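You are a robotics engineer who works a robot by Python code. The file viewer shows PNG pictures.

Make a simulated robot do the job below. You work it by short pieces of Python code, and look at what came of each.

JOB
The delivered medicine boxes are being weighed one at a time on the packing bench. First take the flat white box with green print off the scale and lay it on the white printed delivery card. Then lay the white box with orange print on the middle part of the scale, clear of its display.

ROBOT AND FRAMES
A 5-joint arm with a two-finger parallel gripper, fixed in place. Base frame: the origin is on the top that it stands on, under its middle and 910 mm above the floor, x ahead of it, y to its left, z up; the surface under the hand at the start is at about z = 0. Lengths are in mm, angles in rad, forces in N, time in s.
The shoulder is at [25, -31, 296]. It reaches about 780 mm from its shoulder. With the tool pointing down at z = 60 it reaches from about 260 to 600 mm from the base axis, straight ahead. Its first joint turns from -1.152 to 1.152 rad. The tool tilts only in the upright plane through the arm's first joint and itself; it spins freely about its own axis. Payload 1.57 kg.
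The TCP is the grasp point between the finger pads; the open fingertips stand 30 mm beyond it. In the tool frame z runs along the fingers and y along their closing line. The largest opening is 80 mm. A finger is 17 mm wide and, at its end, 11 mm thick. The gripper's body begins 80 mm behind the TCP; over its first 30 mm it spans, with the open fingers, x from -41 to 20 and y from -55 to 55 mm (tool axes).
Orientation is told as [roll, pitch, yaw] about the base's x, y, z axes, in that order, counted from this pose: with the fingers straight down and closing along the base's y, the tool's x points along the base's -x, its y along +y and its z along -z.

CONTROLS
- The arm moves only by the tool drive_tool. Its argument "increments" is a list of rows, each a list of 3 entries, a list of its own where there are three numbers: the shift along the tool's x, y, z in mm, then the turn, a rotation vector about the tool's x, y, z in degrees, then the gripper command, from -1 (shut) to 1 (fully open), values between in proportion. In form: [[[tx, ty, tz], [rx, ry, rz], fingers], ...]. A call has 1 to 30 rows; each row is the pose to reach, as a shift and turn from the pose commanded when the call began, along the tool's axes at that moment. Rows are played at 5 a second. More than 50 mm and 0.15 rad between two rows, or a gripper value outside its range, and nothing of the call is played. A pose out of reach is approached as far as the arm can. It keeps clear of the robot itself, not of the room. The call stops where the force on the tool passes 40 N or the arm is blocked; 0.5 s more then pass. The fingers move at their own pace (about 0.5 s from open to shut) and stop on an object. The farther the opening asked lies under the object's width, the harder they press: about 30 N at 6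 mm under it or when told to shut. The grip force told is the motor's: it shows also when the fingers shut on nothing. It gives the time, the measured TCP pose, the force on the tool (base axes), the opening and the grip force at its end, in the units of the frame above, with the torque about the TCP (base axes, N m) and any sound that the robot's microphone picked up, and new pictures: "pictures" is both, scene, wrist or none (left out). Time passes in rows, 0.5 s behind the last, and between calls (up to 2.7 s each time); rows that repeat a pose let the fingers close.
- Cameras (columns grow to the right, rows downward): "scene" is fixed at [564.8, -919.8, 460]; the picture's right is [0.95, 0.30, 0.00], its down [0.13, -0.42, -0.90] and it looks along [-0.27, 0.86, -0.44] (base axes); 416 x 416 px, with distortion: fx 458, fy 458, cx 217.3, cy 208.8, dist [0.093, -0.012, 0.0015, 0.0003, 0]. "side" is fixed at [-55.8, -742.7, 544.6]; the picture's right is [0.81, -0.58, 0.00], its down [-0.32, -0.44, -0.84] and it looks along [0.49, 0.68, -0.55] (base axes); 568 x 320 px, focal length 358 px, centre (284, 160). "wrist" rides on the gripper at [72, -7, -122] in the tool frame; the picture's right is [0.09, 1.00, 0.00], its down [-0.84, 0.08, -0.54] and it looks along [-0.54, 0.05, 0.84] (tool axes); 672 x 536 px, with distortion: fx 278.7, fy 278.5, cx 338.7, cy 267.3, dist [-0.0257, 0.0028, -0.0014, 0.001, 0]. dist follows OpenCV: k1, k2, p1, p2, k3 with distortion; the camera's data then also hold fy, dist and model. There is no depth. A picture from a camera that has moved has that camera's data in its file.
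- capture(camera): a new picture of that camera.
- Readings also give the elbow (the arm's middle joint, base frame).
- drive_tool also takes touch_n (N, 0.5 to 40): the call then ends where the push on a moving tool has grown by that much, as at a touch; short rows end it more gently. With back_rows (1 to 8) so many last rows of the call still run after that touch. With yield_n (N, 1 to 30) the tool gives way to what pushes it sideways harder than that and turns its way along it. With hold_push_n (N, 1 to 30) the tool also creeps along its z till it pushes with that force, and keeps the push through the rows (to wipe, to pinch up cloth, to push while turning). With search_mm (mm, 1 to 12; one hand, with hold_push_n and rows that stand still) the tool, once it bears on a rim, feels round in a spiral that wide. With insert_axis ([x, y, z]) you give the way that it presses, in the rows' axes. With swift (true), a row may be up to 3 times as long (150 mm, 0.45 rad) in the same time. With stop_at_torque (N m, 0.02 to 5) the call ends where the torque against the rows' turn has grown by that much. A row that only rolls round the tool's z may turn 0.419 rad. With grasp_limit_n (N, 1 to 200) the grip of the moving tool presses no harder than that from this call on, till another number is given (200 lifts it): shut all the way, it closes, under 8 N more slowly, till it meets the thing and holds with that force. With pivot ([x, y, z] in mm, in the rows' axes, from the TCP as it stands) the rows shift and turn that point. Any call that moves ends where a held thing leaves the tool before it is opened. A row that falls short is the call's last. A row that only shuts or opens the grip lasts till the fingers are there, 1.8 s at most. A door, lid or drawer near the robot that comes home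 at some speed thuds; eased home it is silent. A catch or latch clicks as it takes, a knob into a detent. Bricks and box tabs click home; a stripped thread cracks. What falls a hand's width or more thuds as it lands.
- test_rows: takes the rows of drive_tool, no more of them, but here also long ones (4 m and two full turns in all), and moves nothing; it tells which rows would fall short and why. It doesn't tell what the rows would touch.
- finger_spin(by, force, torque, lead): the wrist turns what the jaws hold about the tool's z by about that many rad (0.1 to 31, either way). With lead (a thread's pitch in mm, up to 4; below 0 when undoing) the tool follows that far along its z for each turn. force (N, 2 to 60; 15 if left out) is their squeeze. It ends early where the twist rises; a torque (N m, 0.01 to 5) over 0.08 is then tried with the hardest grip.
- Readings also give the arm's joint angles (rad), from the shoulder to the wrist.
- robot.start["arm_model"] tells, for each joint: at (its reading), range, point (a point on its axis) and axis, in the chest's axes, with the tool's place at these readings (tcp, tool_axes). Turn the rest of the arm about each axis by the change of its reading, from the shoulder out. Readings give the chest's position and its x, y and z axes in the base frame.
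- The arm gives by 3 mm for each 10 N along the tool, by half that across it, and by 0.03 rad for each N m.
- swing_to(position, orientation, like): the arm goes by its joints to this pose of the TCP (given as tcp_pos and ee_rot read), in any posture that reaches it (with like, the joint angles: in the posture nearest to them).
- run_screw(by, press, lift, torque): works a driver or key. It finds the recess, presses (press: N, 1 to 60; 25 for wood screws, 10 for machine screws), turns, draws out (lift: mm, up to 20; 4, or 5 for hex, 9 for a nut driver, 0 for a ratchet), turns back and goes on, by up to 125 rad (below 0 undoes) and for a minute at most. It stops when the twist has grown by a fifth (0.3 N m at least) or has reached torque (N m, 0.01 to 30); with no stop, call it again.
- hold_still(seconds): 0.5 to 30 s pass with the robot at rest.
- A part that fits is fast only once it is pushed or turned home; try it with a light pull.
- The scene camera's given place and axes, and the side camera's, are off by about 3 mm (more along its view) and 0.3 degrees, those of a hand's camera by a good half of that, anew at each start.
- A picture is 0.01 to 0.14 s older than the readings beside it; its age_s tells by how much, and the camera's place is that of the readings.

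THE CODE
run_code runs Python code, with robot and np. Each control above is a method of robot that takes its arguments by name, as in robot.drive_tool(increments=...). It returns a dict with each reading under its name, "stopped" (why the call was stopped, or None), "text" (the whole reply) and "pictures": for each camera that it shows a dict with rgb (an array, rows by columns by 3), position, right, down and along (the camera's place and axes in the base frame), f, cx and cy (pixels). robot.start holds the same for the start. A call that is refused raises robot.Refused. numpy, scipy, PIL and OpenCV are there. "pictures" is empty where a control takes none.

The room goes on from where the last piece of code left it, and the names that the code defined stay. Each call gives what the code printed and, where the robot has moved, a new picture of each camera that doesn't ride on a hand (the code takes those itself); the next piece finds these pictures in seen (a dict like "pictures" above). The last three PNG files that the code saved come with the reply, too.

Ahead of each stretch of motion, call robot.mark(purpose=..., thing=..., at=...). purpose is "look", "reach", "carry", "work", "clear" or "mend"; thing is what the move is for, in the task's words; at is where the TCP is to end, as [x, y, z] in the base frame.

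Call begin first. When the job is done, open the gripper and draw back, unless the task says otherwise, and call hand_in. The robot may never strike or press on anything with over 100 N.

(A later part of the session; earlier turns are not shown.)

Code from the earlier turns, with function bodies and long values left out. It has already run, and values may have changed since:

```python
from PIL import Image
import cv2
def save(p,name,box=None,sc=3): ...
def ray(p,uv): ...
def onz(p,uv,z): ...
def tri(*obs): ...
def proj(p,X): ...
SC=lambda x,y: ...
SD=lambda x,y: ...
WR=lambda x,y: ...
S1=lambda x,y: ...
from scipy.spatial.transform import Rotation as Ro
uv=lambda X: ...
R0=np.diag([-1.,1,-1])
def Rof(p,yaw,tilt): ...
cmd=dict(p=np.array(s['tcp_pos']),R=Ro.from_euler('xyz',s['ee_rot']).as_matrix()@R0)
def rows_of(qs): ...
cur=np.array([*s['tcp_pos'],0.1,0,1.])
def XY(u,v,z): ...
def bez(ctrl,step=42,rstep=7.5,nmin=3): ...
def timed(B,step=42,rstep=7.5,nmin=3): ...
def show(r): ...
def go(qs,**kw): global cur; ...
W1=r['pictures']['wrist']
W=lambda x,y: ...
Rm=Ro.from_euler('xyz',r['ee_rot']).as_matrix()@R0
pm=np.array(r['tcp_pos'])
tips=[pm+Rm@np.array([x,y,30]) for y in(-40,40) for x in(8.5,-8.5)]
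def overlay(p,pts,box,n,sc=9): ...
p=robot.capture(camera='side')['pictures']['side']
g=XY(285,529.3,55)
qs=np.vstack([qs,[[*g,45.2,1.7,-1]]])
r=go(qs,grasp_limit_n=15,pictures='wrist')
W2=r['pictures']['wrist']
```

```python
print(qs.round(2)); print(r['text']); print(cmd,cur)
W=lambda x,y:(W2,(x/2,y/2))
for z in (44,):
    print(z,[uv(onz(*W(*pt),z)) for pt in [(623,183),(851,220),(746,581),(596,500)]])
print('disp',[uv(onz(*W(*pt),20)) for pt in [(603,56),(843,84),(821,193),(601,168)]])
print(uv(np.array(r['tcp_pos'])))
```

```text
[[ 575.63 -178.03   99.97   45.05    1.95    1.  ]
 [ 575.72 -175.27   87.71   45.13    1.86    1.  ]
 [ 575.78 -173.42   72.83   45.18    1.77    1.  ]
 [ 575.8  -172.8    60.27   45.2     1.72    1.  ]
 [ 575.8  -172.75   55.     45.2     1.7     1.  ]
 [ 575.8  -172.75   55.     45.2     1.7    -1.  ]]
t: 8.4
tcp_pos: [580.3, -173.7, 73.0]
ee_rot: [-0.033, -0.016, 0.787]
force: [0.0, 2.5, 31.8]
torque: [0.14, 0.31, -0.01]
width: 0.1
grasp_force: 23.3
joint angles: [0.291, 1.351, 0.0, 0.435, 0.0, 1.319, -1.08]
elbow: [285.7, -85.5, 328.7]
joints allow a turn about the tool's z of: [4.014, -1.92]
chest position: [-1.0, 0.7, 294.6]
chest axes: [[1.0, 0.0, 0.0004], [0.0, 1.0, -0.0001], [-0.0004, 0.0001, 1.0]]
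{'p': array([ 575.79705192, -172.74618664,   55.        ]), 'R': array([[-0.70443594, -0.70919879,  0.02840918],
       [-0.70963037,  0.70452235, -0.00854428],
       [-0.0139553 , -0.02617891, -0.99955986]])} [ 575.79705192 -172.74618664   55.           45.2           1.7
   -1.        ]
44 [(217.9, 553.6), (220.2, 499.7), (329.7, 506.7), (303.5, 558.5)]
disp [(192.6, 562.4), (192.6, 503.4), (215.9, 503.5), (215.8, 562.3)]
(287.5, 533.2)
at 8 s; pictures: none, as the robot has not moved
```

```python
h=XY(273,526.5,98)
robot.mark(purpose='mend',thing='flat white box with green print',at=h.round(1).tolist())
qs=np.array([[578,-173.3,70,45.2,1.7,-1],[579,-173.5,84,45.2,1.7,-1],[*XY(284,531,93),44.3,1.4,-0.3],[*XY(277,528,97),42.5,0.8,0.5],[*h,41.5,0.5,1]])
r=go(qs,pictures='wrist')
W3=r['pictures']['wrist']; save(W3,'c.png',None,2)
```

```text
{'stopped': None, 't': 9.6, 'tcp_pos': [565.6, -179.6, 100.8], 'ee_rot': [-0.009, -0.005, 0.729], 'force': [0.4, 0.4, -0.2], 'torque': [-0.05, 0.01, -0.02], 'width': 80.0, 'grasp_force': 0.0, 'joint angles': [0.307, 1.234, 0.0, 0.562, 0.0, 1.335, -1.035]}
at 10 s; pictures: scene, side, c.png
```

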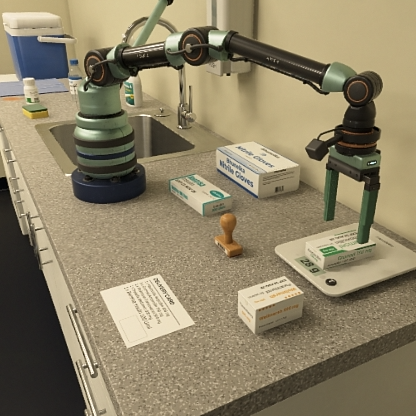

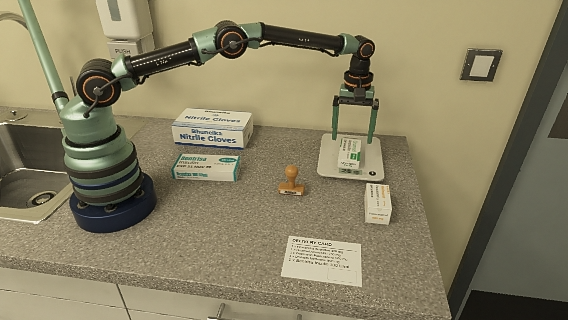

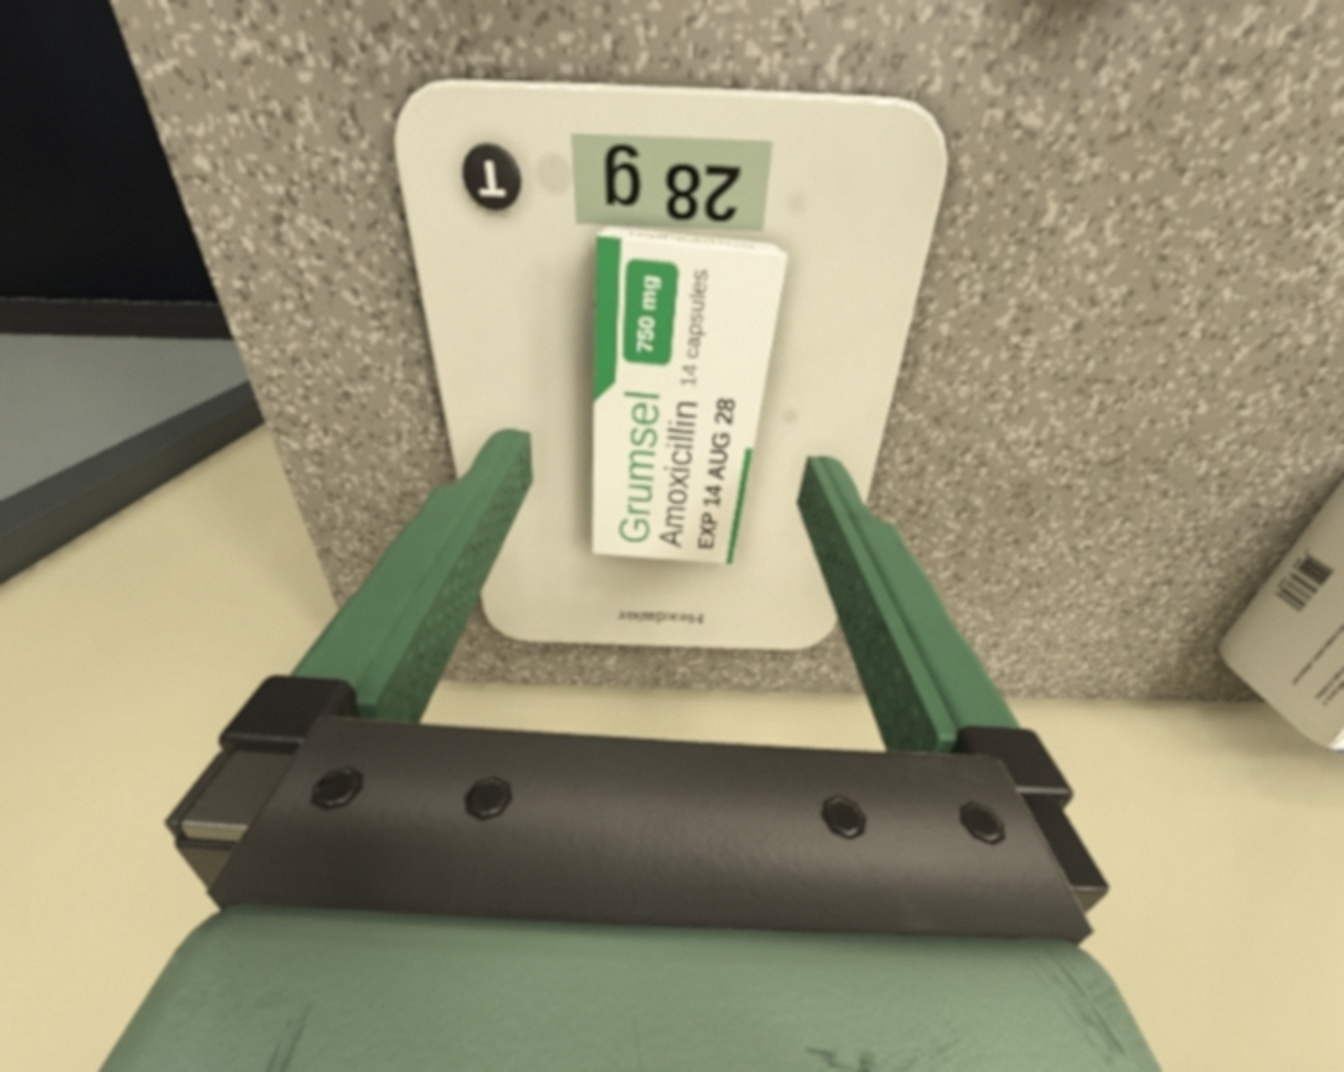

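```python
c=robot.capture(camera='wrist'); print(c['text'])
W3b=c['pictures']['wrist']; print(W3b['position'],W3['position'])
W=lambda x,y:(W3,(x/2,y/2))
cs=np.array([uv(onz(*W(*pt),44)) for pt in [(597,236),(788,251),(731,564),(593,553)]]); print(cs,cs.mean(0))
d=(cs[2]+cs[3]-cs[0]-cs[1]); print(45-np.degrees(np.arctan2(d[1],d[0])))
print('disp',[uv(onz(*W(*pt),20)) for pt in [(571,133),(773,142),(764,231),(577,223)]])
print(uv(np.array(r['tcp_pos'])))
```

```text
taken
[ 516.  -231.4  221.9] [ 516.  -231.4  221.9]
[[216.8 552.4]
 [218.8 497.7]
 [330.  504.5]
 [326.9 558.7]] [273.125 528.325]
41.61229169733485
disp [(191.7, 562.3), (192.0, 502.1), (215.7, 502.1), (215.4, 561.9)]
(272.9, 526.9)
at 10 s; pictures: none, as the robot has not moved
```

```python
cur[2]=100; cmd['p'][2]=100
g=XY(271.5,524.8,55)
robot.mark(purpose='mend',thing='flat white box with green print',at=g.round(1).tolist())
qs=bez([cur,[g[0],g[1],80,41.6,0.3,1],[*g,41.6,0.2,1]],nmin=5)
r=go(qs)
if r['stopped'] is None and np.linalg.norm(np.array(r['tcp_pos'])-g)<4 and np.linalg.norm(r['force'])<3:
    r=go(np.array([[*g,41.6,0.2,-1]]),grasp_limit_n=15,pictures='wrist')
W4=robot.capture(camera='wrist')['pictures']['wrist']; save(W4,'c.png',None,2)
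```

```text
{'stopped': None, 't': 11.1, 'tcp_pos': [562.3, -179.9, 54.3], 'ee_rot': [-0.009, -0.005, 0.729], 'force': [-0.1, -0.7, -0.3], 'torque': [-0.01, 0.02, -0.02], 'width': 80.0, 'grasp_force': 0.0, 'joint angles': [0.309, 1.297, 0.0, 0.6, 0.0, 1.234, -1.038]}
{'stopped': None, 't': 12.9, 'tcp_pos': [562.7, -179.9, 54.1], 'ee_rot': [-0.004, -0.002, 0.728], 'force': [-0.9, 0.3, -0.4], 'torque': [0.01, 0.0, 0.03], 'width': 53.5, 'grasp_force': 12.5, 'joint angles': [0.309, 1.314, 0.0, 0.569, 0.0, 1.255, -1.038]}
at 13 s; pictures: scene, side, c.png
```

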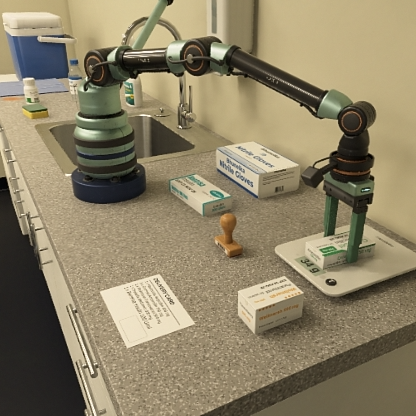

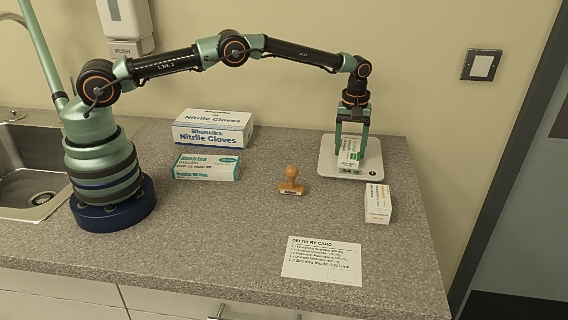

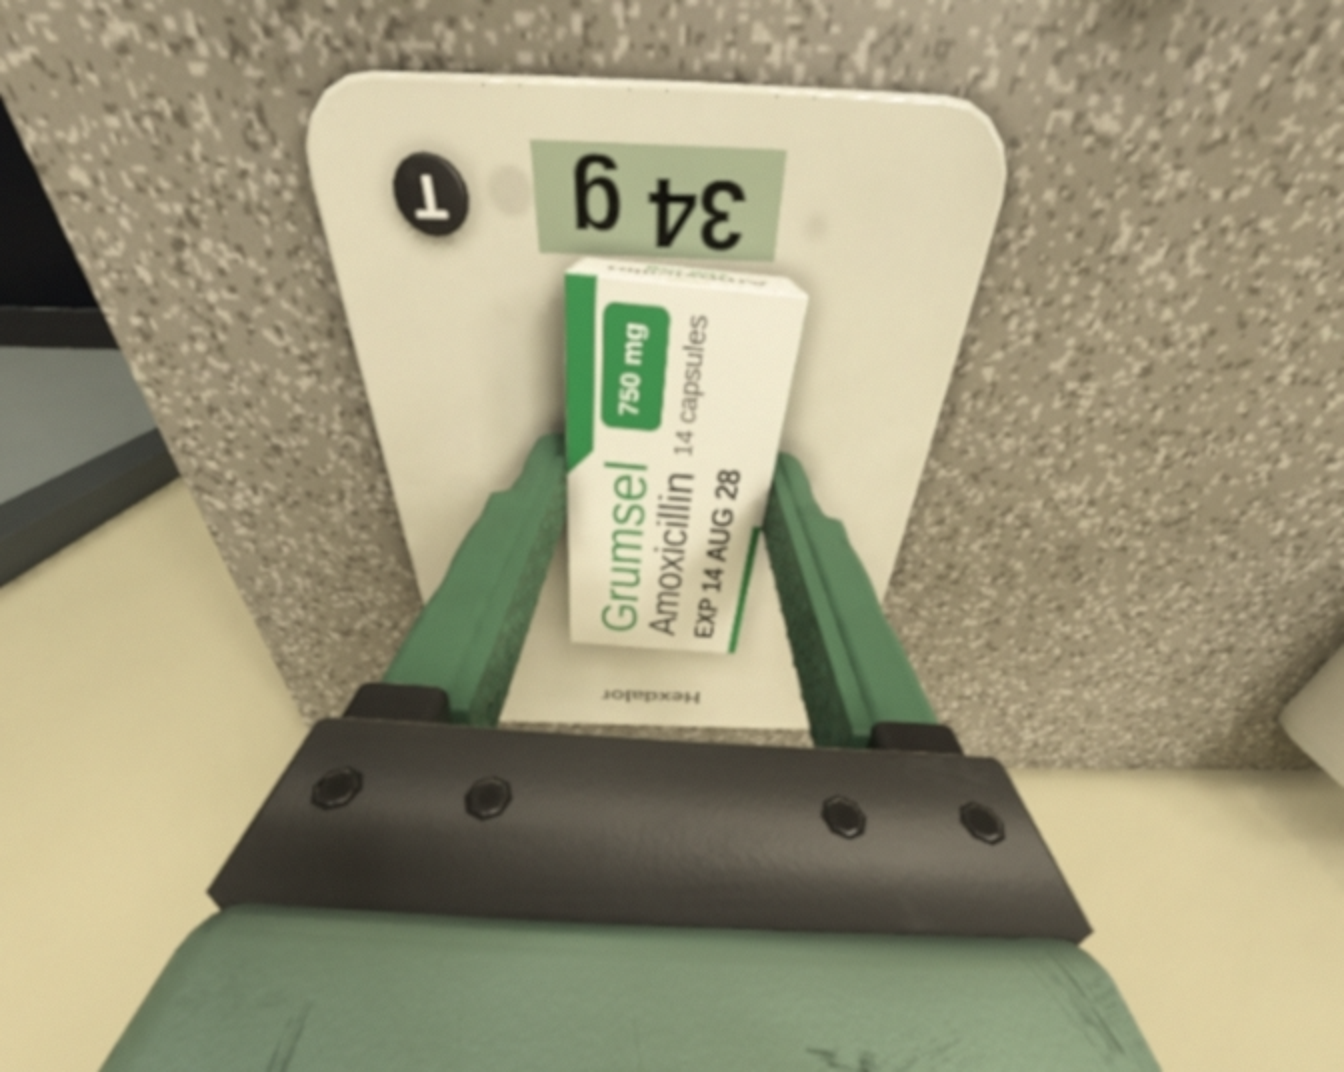

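```python
e=XY(-80,481,35)
robot.mark(purpose='carry',thing='flat white box with green print',at=e.round(1).tolist())
qs=bez([cur,[cur[0],cur[1],170,36,0.2,-1],[e[0],e[1],170,-44,0,-1],[e[0],e[1],47,-45.3,0,-1]])
print(len(qs))
r=go(qs,pictures='wrist')
W5=r['pictures']['wrist']; save(W5,'c.png',None,2)
```

```text
19
{'stopped': None, 't': 17.0, 'tcp_pos': [282.6, -394.8, 47.1], 'ee_rot': [0.0, 0.007, -0.791], 'force': [0.1, 0.2, 0.2], 'torque': [-0.04, -0.01, -0.02], 'width': 53.4, 'grasp_force': 13.5, 'joint angles': [0.949, 0.846, 0.0, 1.468, 0.0, 0.833, -0.155]}
at 17 s; pictures: scene, side, c.png
```

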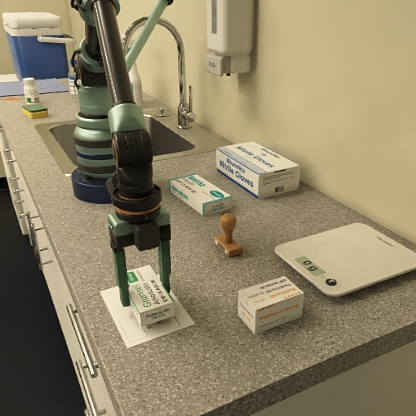

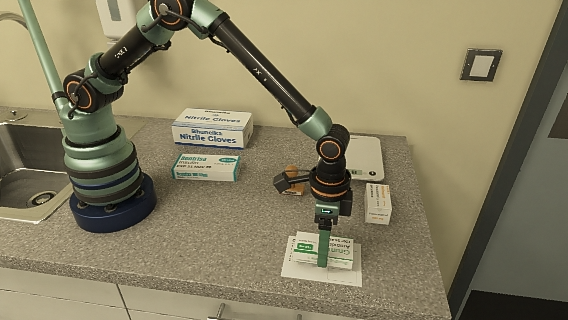

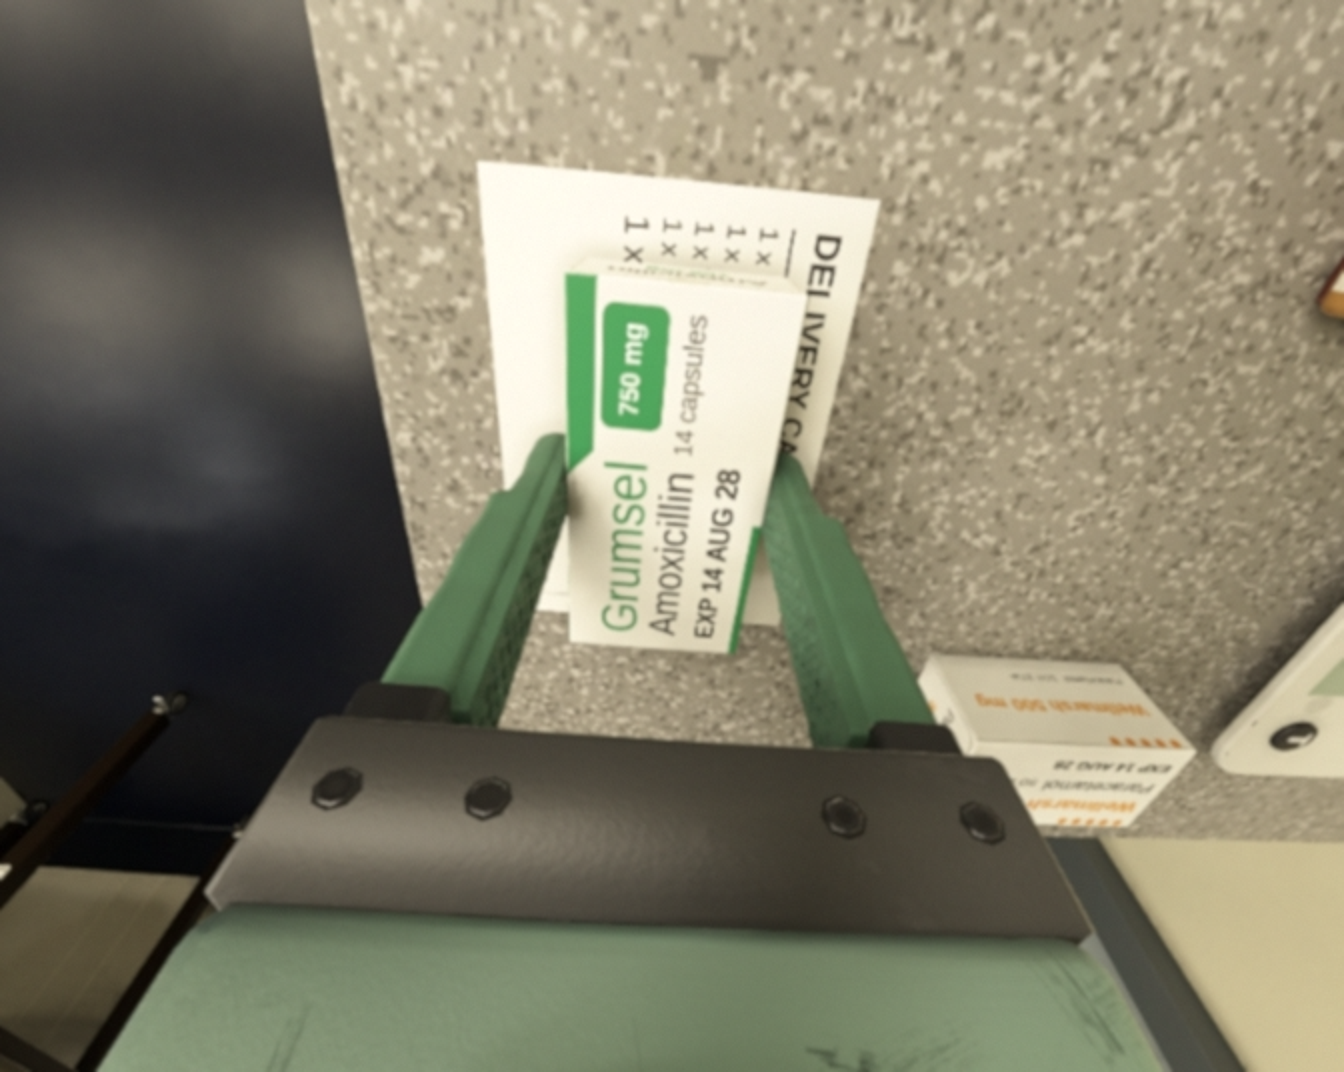

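```python
W=lambda x,y:(W5,(x/2,y/2))
print('card',[uv(onz(*W(*pt),0.5)) for pt in [(478,161),(880,200),(775,626),(545,610)]])
print('box',[uv(onz(*W(*pt),37)) for pt in [(566,273),(808,294),(735,654),(570,641)]])
print('orange',[uv(onz(*W(*pt),0)) for pt in [(933,656),(1118,664)]],[uv(onz(*W(*pt),44)) for pt in [(975,742),(1196,751),(1128,826)]])
qs=np.array([[e[0],e[1],z,-45.3,0,-1] for z in (42.5,38.5,36,34.5,33.3,32.3)])
r=go(qs,touch_n=2.5,pictures='wrist')
W6=r['pictures']['wrist']; save(W6,'c.png',None,2)
```

```text
card [(-134.9, 407.5), (-31.4, 407.4), (-32.5, 555.0), (-124.0, 554.3)]
box [(-106.9, 426.7), (-53.8, 426.5), (-54.6, 536.1), (-108.0, 534.8)]
orange [(37.1, 566.7), (119.3, 565.5)] [(34.6, 565.3), (119.0, 565.2), (120.1, 614.5)]
{'stopped': "stopped in row 5: the force on the tool changed by as much as was asked; the commanded pose now lies on the row's line, as far along as the tool got", 't': 18.4, 'tcp_pos': [283.4, -397.1, 36.8], 'ee_rot': [0.0, 0.005, -0.791], 'force': [0.3, 0.9, 0.3], 'torque': [-0.04, 0.0, 0.01], 'width': 53.4, 'grasp_force': 12.9, 'joint angles': [0.951, 0.876, 0.0, 1.457, 0.0, 0.812, -0.159]}
t: 18.4
tcp_pos: [283.4, -397.1, 36.8]
ee_rot: [0.0, 0.005, -0.791]
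force: [0.3, 0.9, 0.3]
torque: [-0.04, 0.0, 0.01]
width: 53.4
grasp_force: 12.9
joint angles: [0.951, 0.876, 0.0, 1.457, 0.0, 0.812, -0.159]
elbow: [146.5, -206.6, 441.8]
joints allow a turn about the tool's z of: [3.142, -2.793]
chest position: [-0.9, 0.7, 294.6]
chest axes: [[1.0, 0.0, 0.0], [0.0, 1.0, 0.0], [0.0, 0.0, 1.0]]
stopped in row 5: the force on the tool changed by as much as was asked; the commanded pose now lies on the row's line, as far along as the tool got
at 18 s; pictures: scene, side, c.png
```

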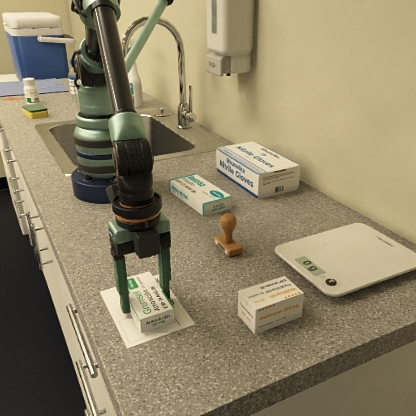

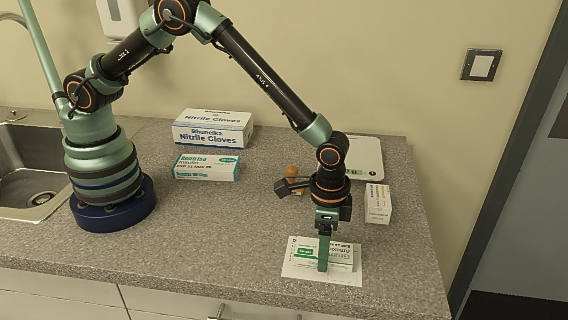

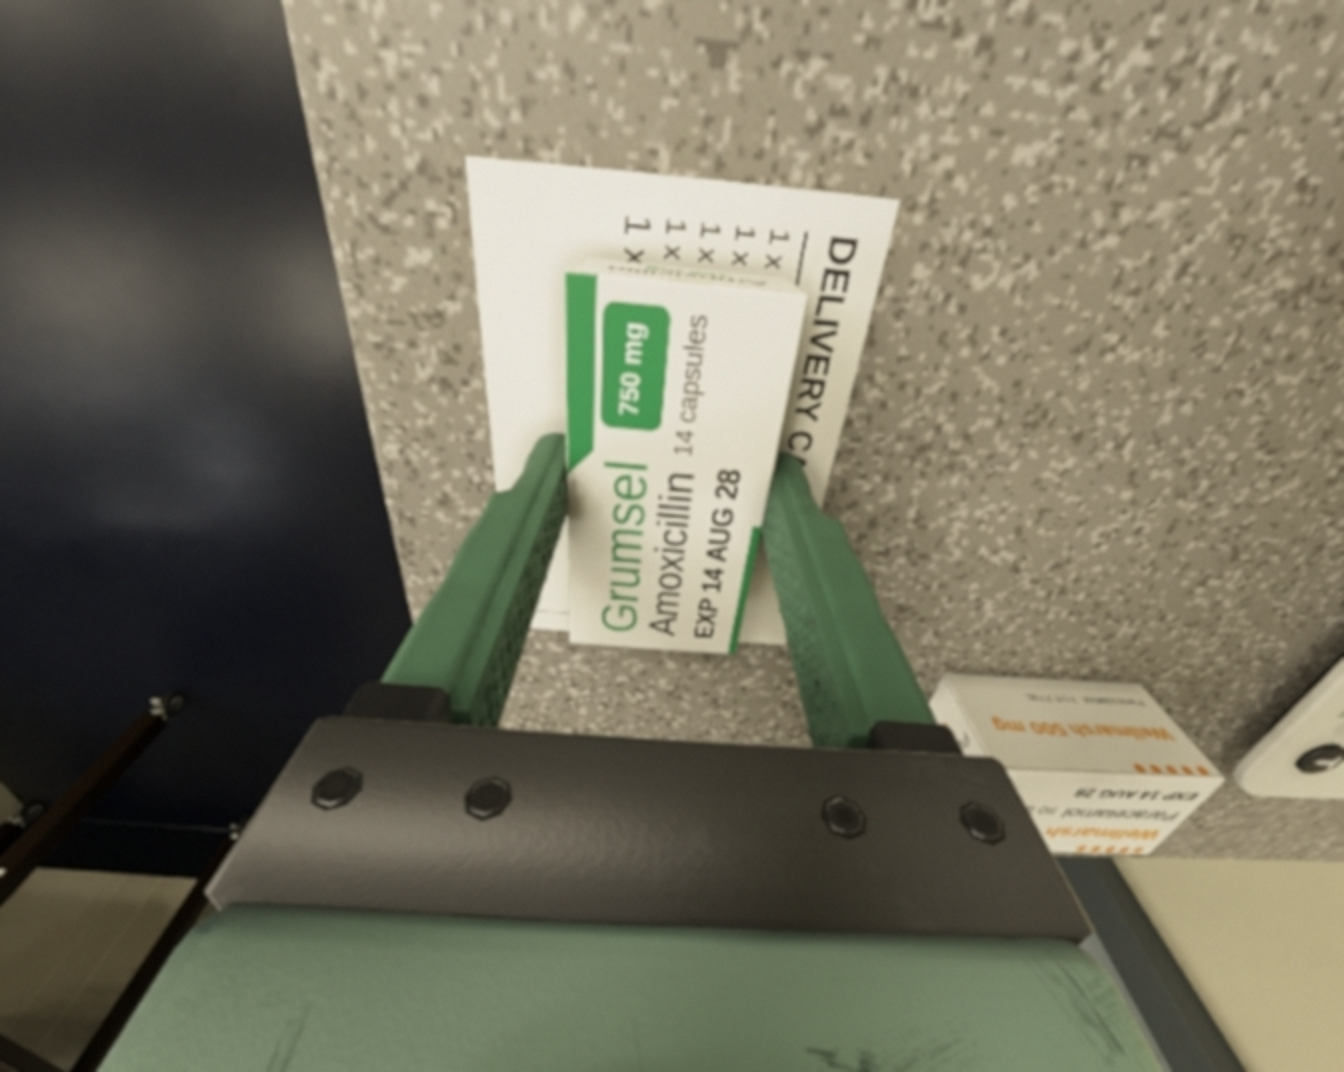

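```python
x,y,z=cur[:3]
robot.mark(purpose='clear',thing='flat white box with green print',at=[float(x),float(y),78.0])
r=go(np.array([[x,y,z,-45.3,0,1]]+[[x,y,zz,-45.3,0,1] for zz in (43,60,78)]))
assert r['stopped'] is None and r['width']>75
g=XY(72,588.5,42)
robot.mark(purpose='reach',thing='white box with orange print',at=g.round(1).tolist())
qs=bez([cur,[x+25,y+5,125,-30,0,1],[g[0]-15,g[1]-2,135,40,0.3,1],[g[0],g[1],98,45,0.3,1]],rstep=8.2)
print(len(qs))
r=go(qs,pictures='wrist')
W7=r['pictures']['wrist']; save(W7,'c.png',None,2)
```

```text
{'stopped': None, 't': 20.1, 'tcp_pos': [284.4, -395.2, 79.2], 'ee_rot': [0.0, 0.002, -0.792], 'force': [-0.8, -0.3, -0.6], 'torque': [0.01, 0.02, -0.04], 'width': 79.9, 'grasp_force': 0.1, 'joint angles': [0.949, 0.771, 0.0, 1.475, 0.0, 0.895, -0.157]}
17
{'stopped': None, 't': 24.1, 'tcp_pos': [467.6, -363.3, 99.4], 'ee_rot': [0.0, -0.001, 0.785], 'force': [0.5, -0.2, 0.7], 'torque': [0.0, 0.02, 0.01], 'width': 79.9, 'grasp_force': 0.1, 'joint angles': [0.661, 1.25, 0.0, 0.539, 0.0, 1.349, -1.445]}
at 24 s; pictures: scene, side, c.png
```

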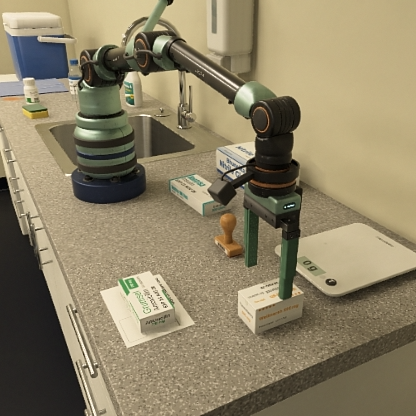

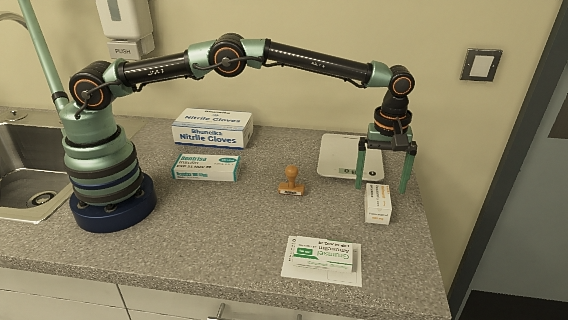

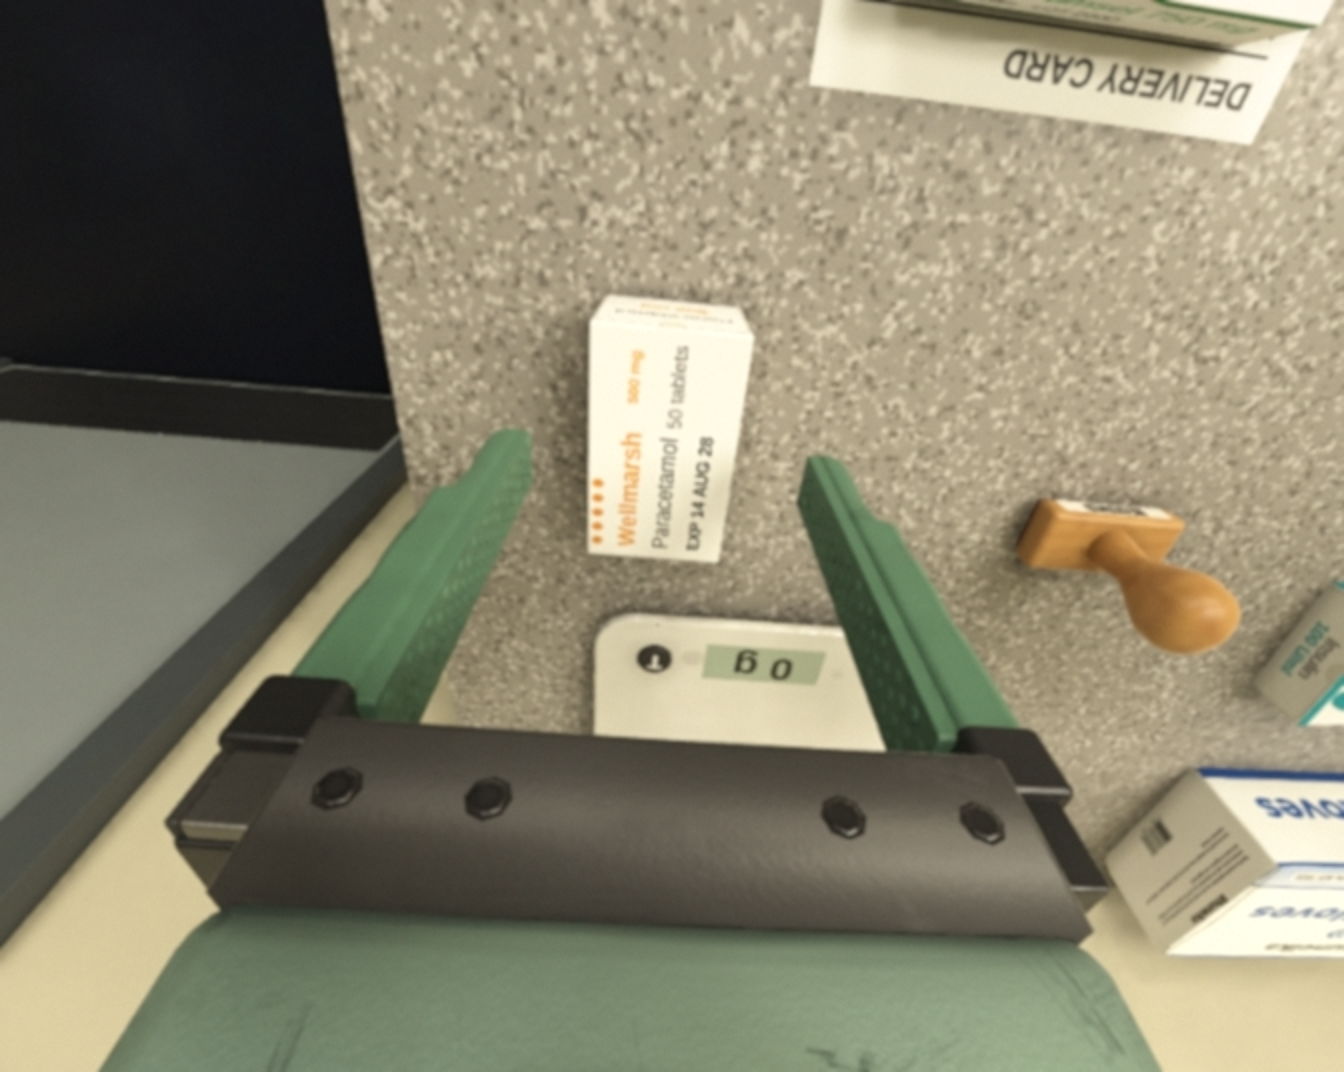

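```python
W=lambda x,y:(W7,(x/2,y/2))
cs=np.array([uv(onz(*W(*pt),44)) for pt in [(590,320),(753,335),(718,562),(587,553)]]); print(cs,cs.mean(0))
d=(cs[2]+cs[3]-cs[0]-cs[1]); yw=45-np.degrees(np.arctan2(d[1],d[0])); print(yw,uv(np.array(r['tcp_pos'])))
cu,cv=cs.mean(0)
assert abs(cu-80)<7 and abs(cv-592)<5 and abs(yw-45)<3
g=XY(cu-9,cv-3.8,42)
robot.mark(purpose='reach',thing='white box with orange print',at=g.round(1).tolist())
qs=bez([cur,[g[0],g[1],75,yw,0.3,1],[*g,yw,0.3,1]],nmin=5)
r=go(qs)
if r['stopped'] is None and np.linalg.norm(np.array(r['tcp_pos'])-g)<4 and np.linalg.norm(r['force'])<3:
    r=go(np.array([[*g,yw,0.3,-1]]),grasp_limit_n=15)
W8=robot.capture(camera='wrist')['pictures']['wrist']; save(W8,'c.png',None,2)
```

```text
[[ 40.  619.1]
 [ 39.9 569.4]
 [125.6 569. ]
 [126.  619.7]] [ 82.875 594.3  ]
44.93326062481079 (73.8, 587.5)
{'stopped': None, 't': 25.4, 'tcp_pos': [468.7, -365.2, 41.4], 'ee_rot': [-0.002, 0.0, 0.782], 'force': [-0.3, -1.0, 0.6], 'torque': [0.0, 0.02, 0.01], 'width': 79.9, 'grasp_force': 0.1, 'joint angles': [0.66, 1.388, 0.0, 0.471, 0.0, 1.281, -1.442]}
{'stopped': None, 't': 27.2, 'tcp_pos': [468.7, -365.2, 41.3], 'ee_rot': [-0.002, 0.0, 0.782], 'force': [0.5, 0.9, 0.3], 'torque': [0.02, -0.05, 0.0], 'width': 48.9, 'grasp_force': 14.3, 'joint angles': [0.66, 1.388, 0.0, 0.471, 0.0, 1.279, -1.442]}
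at 27 s; pictures: scene, side, c.png
```

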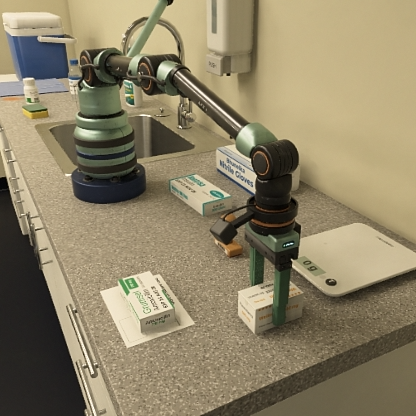

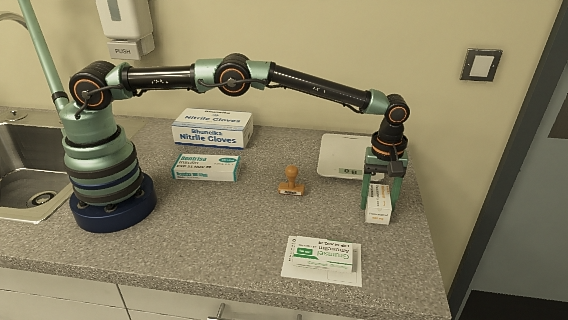

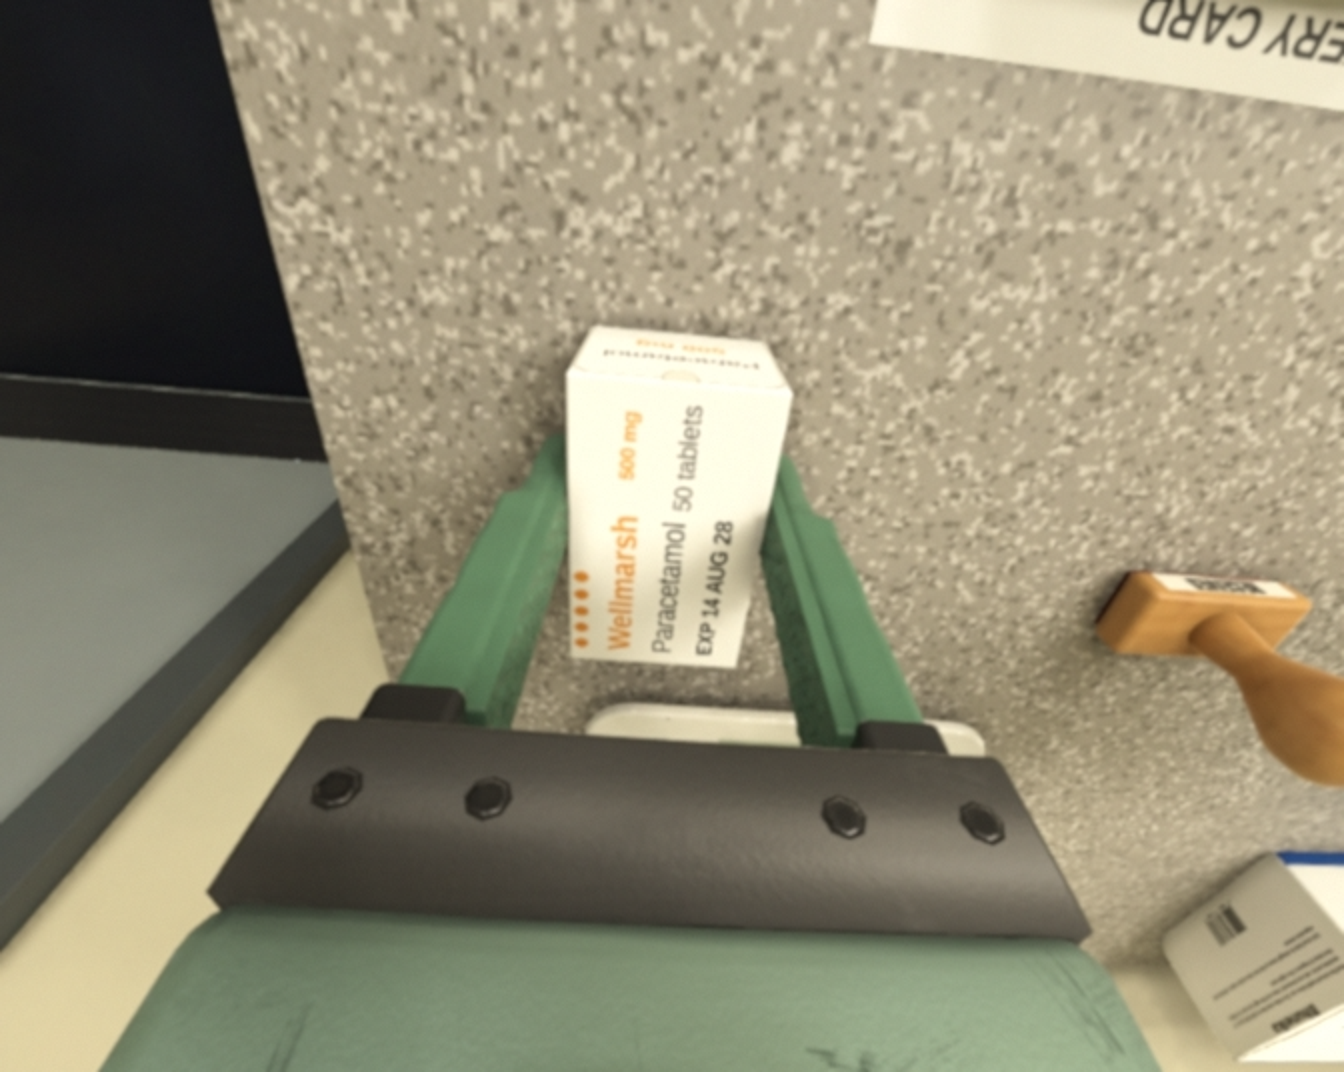

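```python
e=XY(284,529,60)
robot.mark(purpose='carry',thing='white box with orange print',at=e.round(1).tolist())
qs=bez([cur,[cur[0],cur[1],130,45,0.3,-1],[e[0]-3,e[1],130,45,0.8,-1],[e[0],e[1],71,45,0.8,-1]],step=38)
print(len(qs))
r=go(qs,pictures='wrist')
W9=r['pictures']['wrist']; save(W9,'c.png',None,2)
```

```text
11
{'stopped': None, 't': 30.0, 'tcp_pos': [575.1, -173.5, 71.5], 'ee_rot': [-0.008, -0.005, 0.783], 'force': [0.1, 0.3, -0.2], 'torque': [-0.03, 0.0, 0.0], 'width': 48.9, 'grasp_force': 14.0, 'joint angles': [0.291, 1.363, 0.0, 0.417, 0.0, 1.351, -1.073]}
at 30 s; pictures: scene, side, c.png
```

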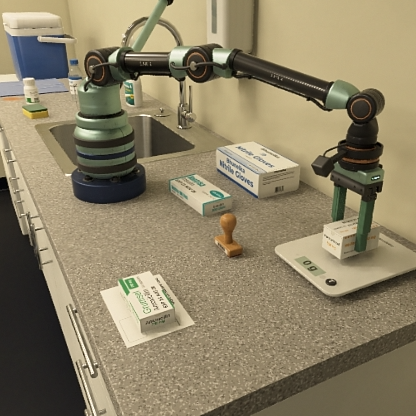

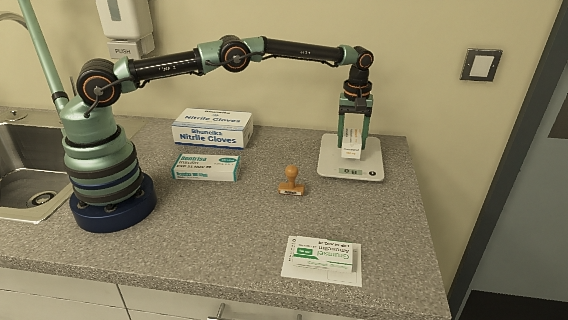

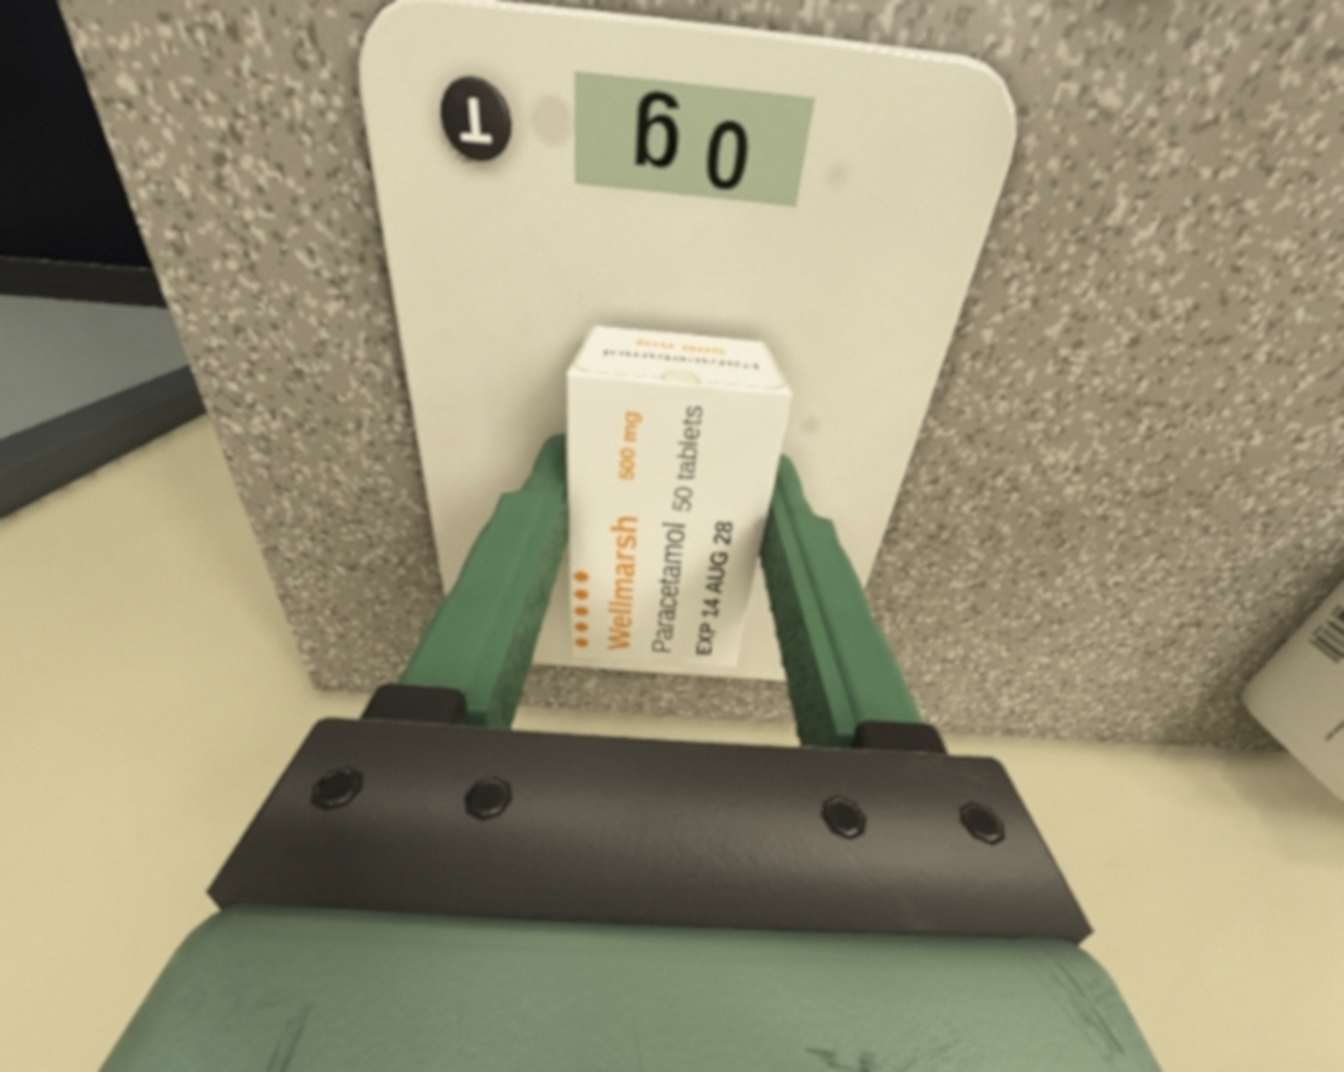

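```python
qs=np.array([[e[0],e[1],z,45,0.8,-1] for z in (66.5,63,60.8,59.3,58,57,56)])
r=go(qs,touch_n=2.5,pictures='wrist')
W10=r['pictures']['wrist']; save(W10,'c.png',None,2)
```

```text
{'stopped': "stopped in row 7: the force on the tool changed by as much as was asked; the commanded pose now lies on the row's line, as far along as the tool got", 't': 31.8, 'tcp_pos': [576.0, -173.2, 59.5], 'ee_rot': [-0.008, -0.005, 0.783], 'force': [-0.3, -0.4, 0.0], 'torque': [0.02, 0.02, -0.03], 'width': 48.9, 'grasp_force': 14.1, 'joint angles': [0.291, 1.403, 0.0, 0.382, 0.0, 1.347, -1.075]}
t: 31.8
tcp_pos: [576.0, -173.2, 59.5]
ee_rot: [-0.008, -0.005, 0.783]
force: [-0.3, -0.4, 0.0]
torque: [0.02, 0.02, -0.03]
width: 48.9
grasp_force: 14.1
joint angles: [0.291, 1.403, 0.0, 0.382, 0.0, 1.347, -1.075]
elbow: [285.4, -86.3, 314.7]
joints allow a turn about the tool's z of: [4.014, -1.92]
chest position: [-0.9, 0.7, 294.6]
chest axes: [[1.0, 0.0, 0.0], [0.0, 1.0, 0.0], [0.0, 0.0, 1.0]]
stopped in row 7: the force on the tool changed by as much as was asked; the commanded pose now lies on the row's line, as far along as the tool got
at 32 s; pictures: scene, side, c.png
```

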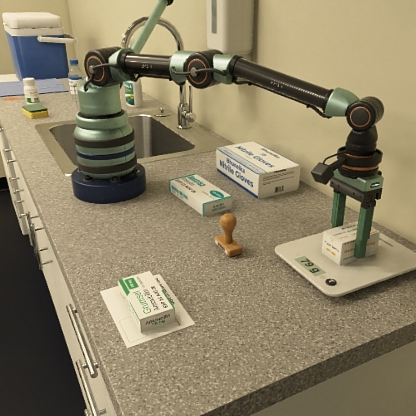

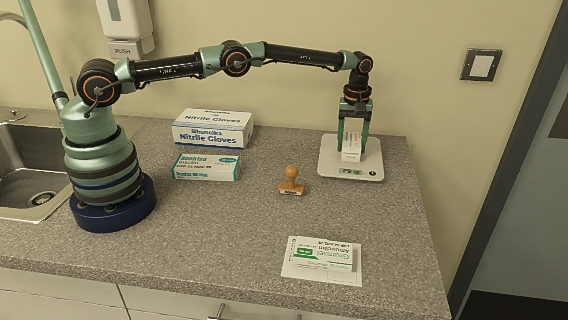

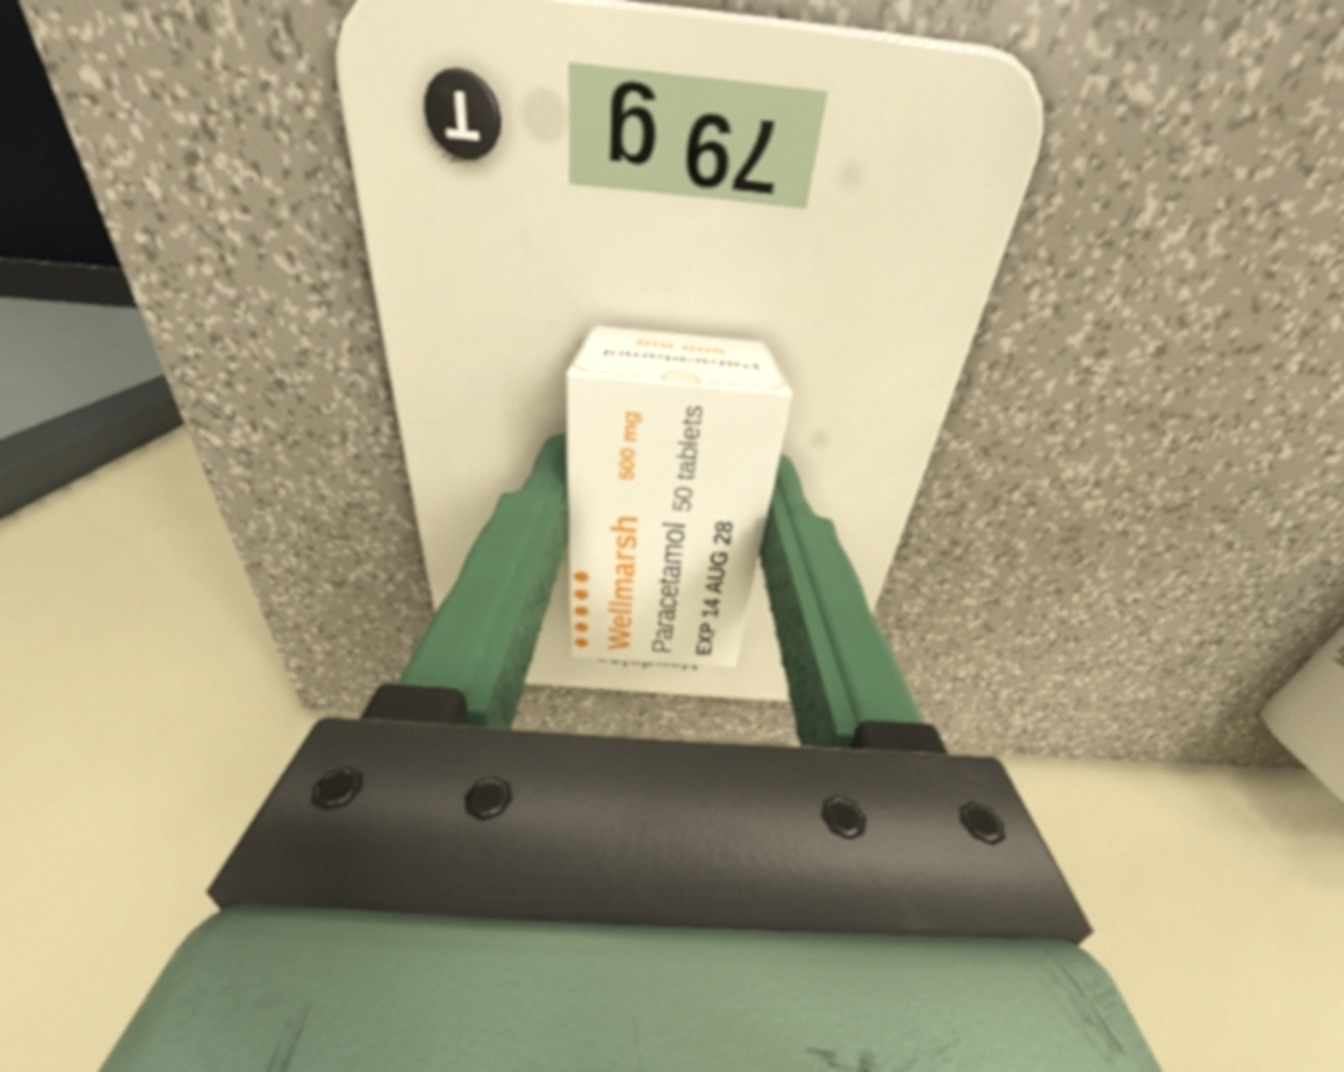

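```python
x,y,z=cur[:3]
h=XY(215,515,200)
robot.mark(purpose='clear',thing='white box with orange print',at=h.round(1).tolist())
o=[x,y,z,45,0.8,1]
qs=np.vstack([[o],bez([o,[*XY(278,529.5,150),45,0.8,1],[*h,45,0.5,1]])])
r=go(qs,pictures='both')
W11=r['pictures']['wrist']; save(W11,'c.png',None,2)
save(r['pictures']['scene'],'a.png',(80,130,416,370),4)
save(robot.capture(camera='side')['pictures']['side'],'b.png',(260,110,440,300),6)
```

```text
{'stopped': None, 't': 33.9, 'tcp_pos': [515.7, -212.2, 199.4], 'ee_rot': [-0.007, -0.003, 0.783], 'force': [0.6, 0.3, 0.2], 'torque': [0.0, -0.02, 0.0], 'width': 79.8, 'grasp_force': 0.0, 'joint angles': [0.391, 0.878, 0.0, 0.862, 0.0, 1.393, -1.173]}
at 34 s; pictures: scene, side, c.png, a.png, b.png
```

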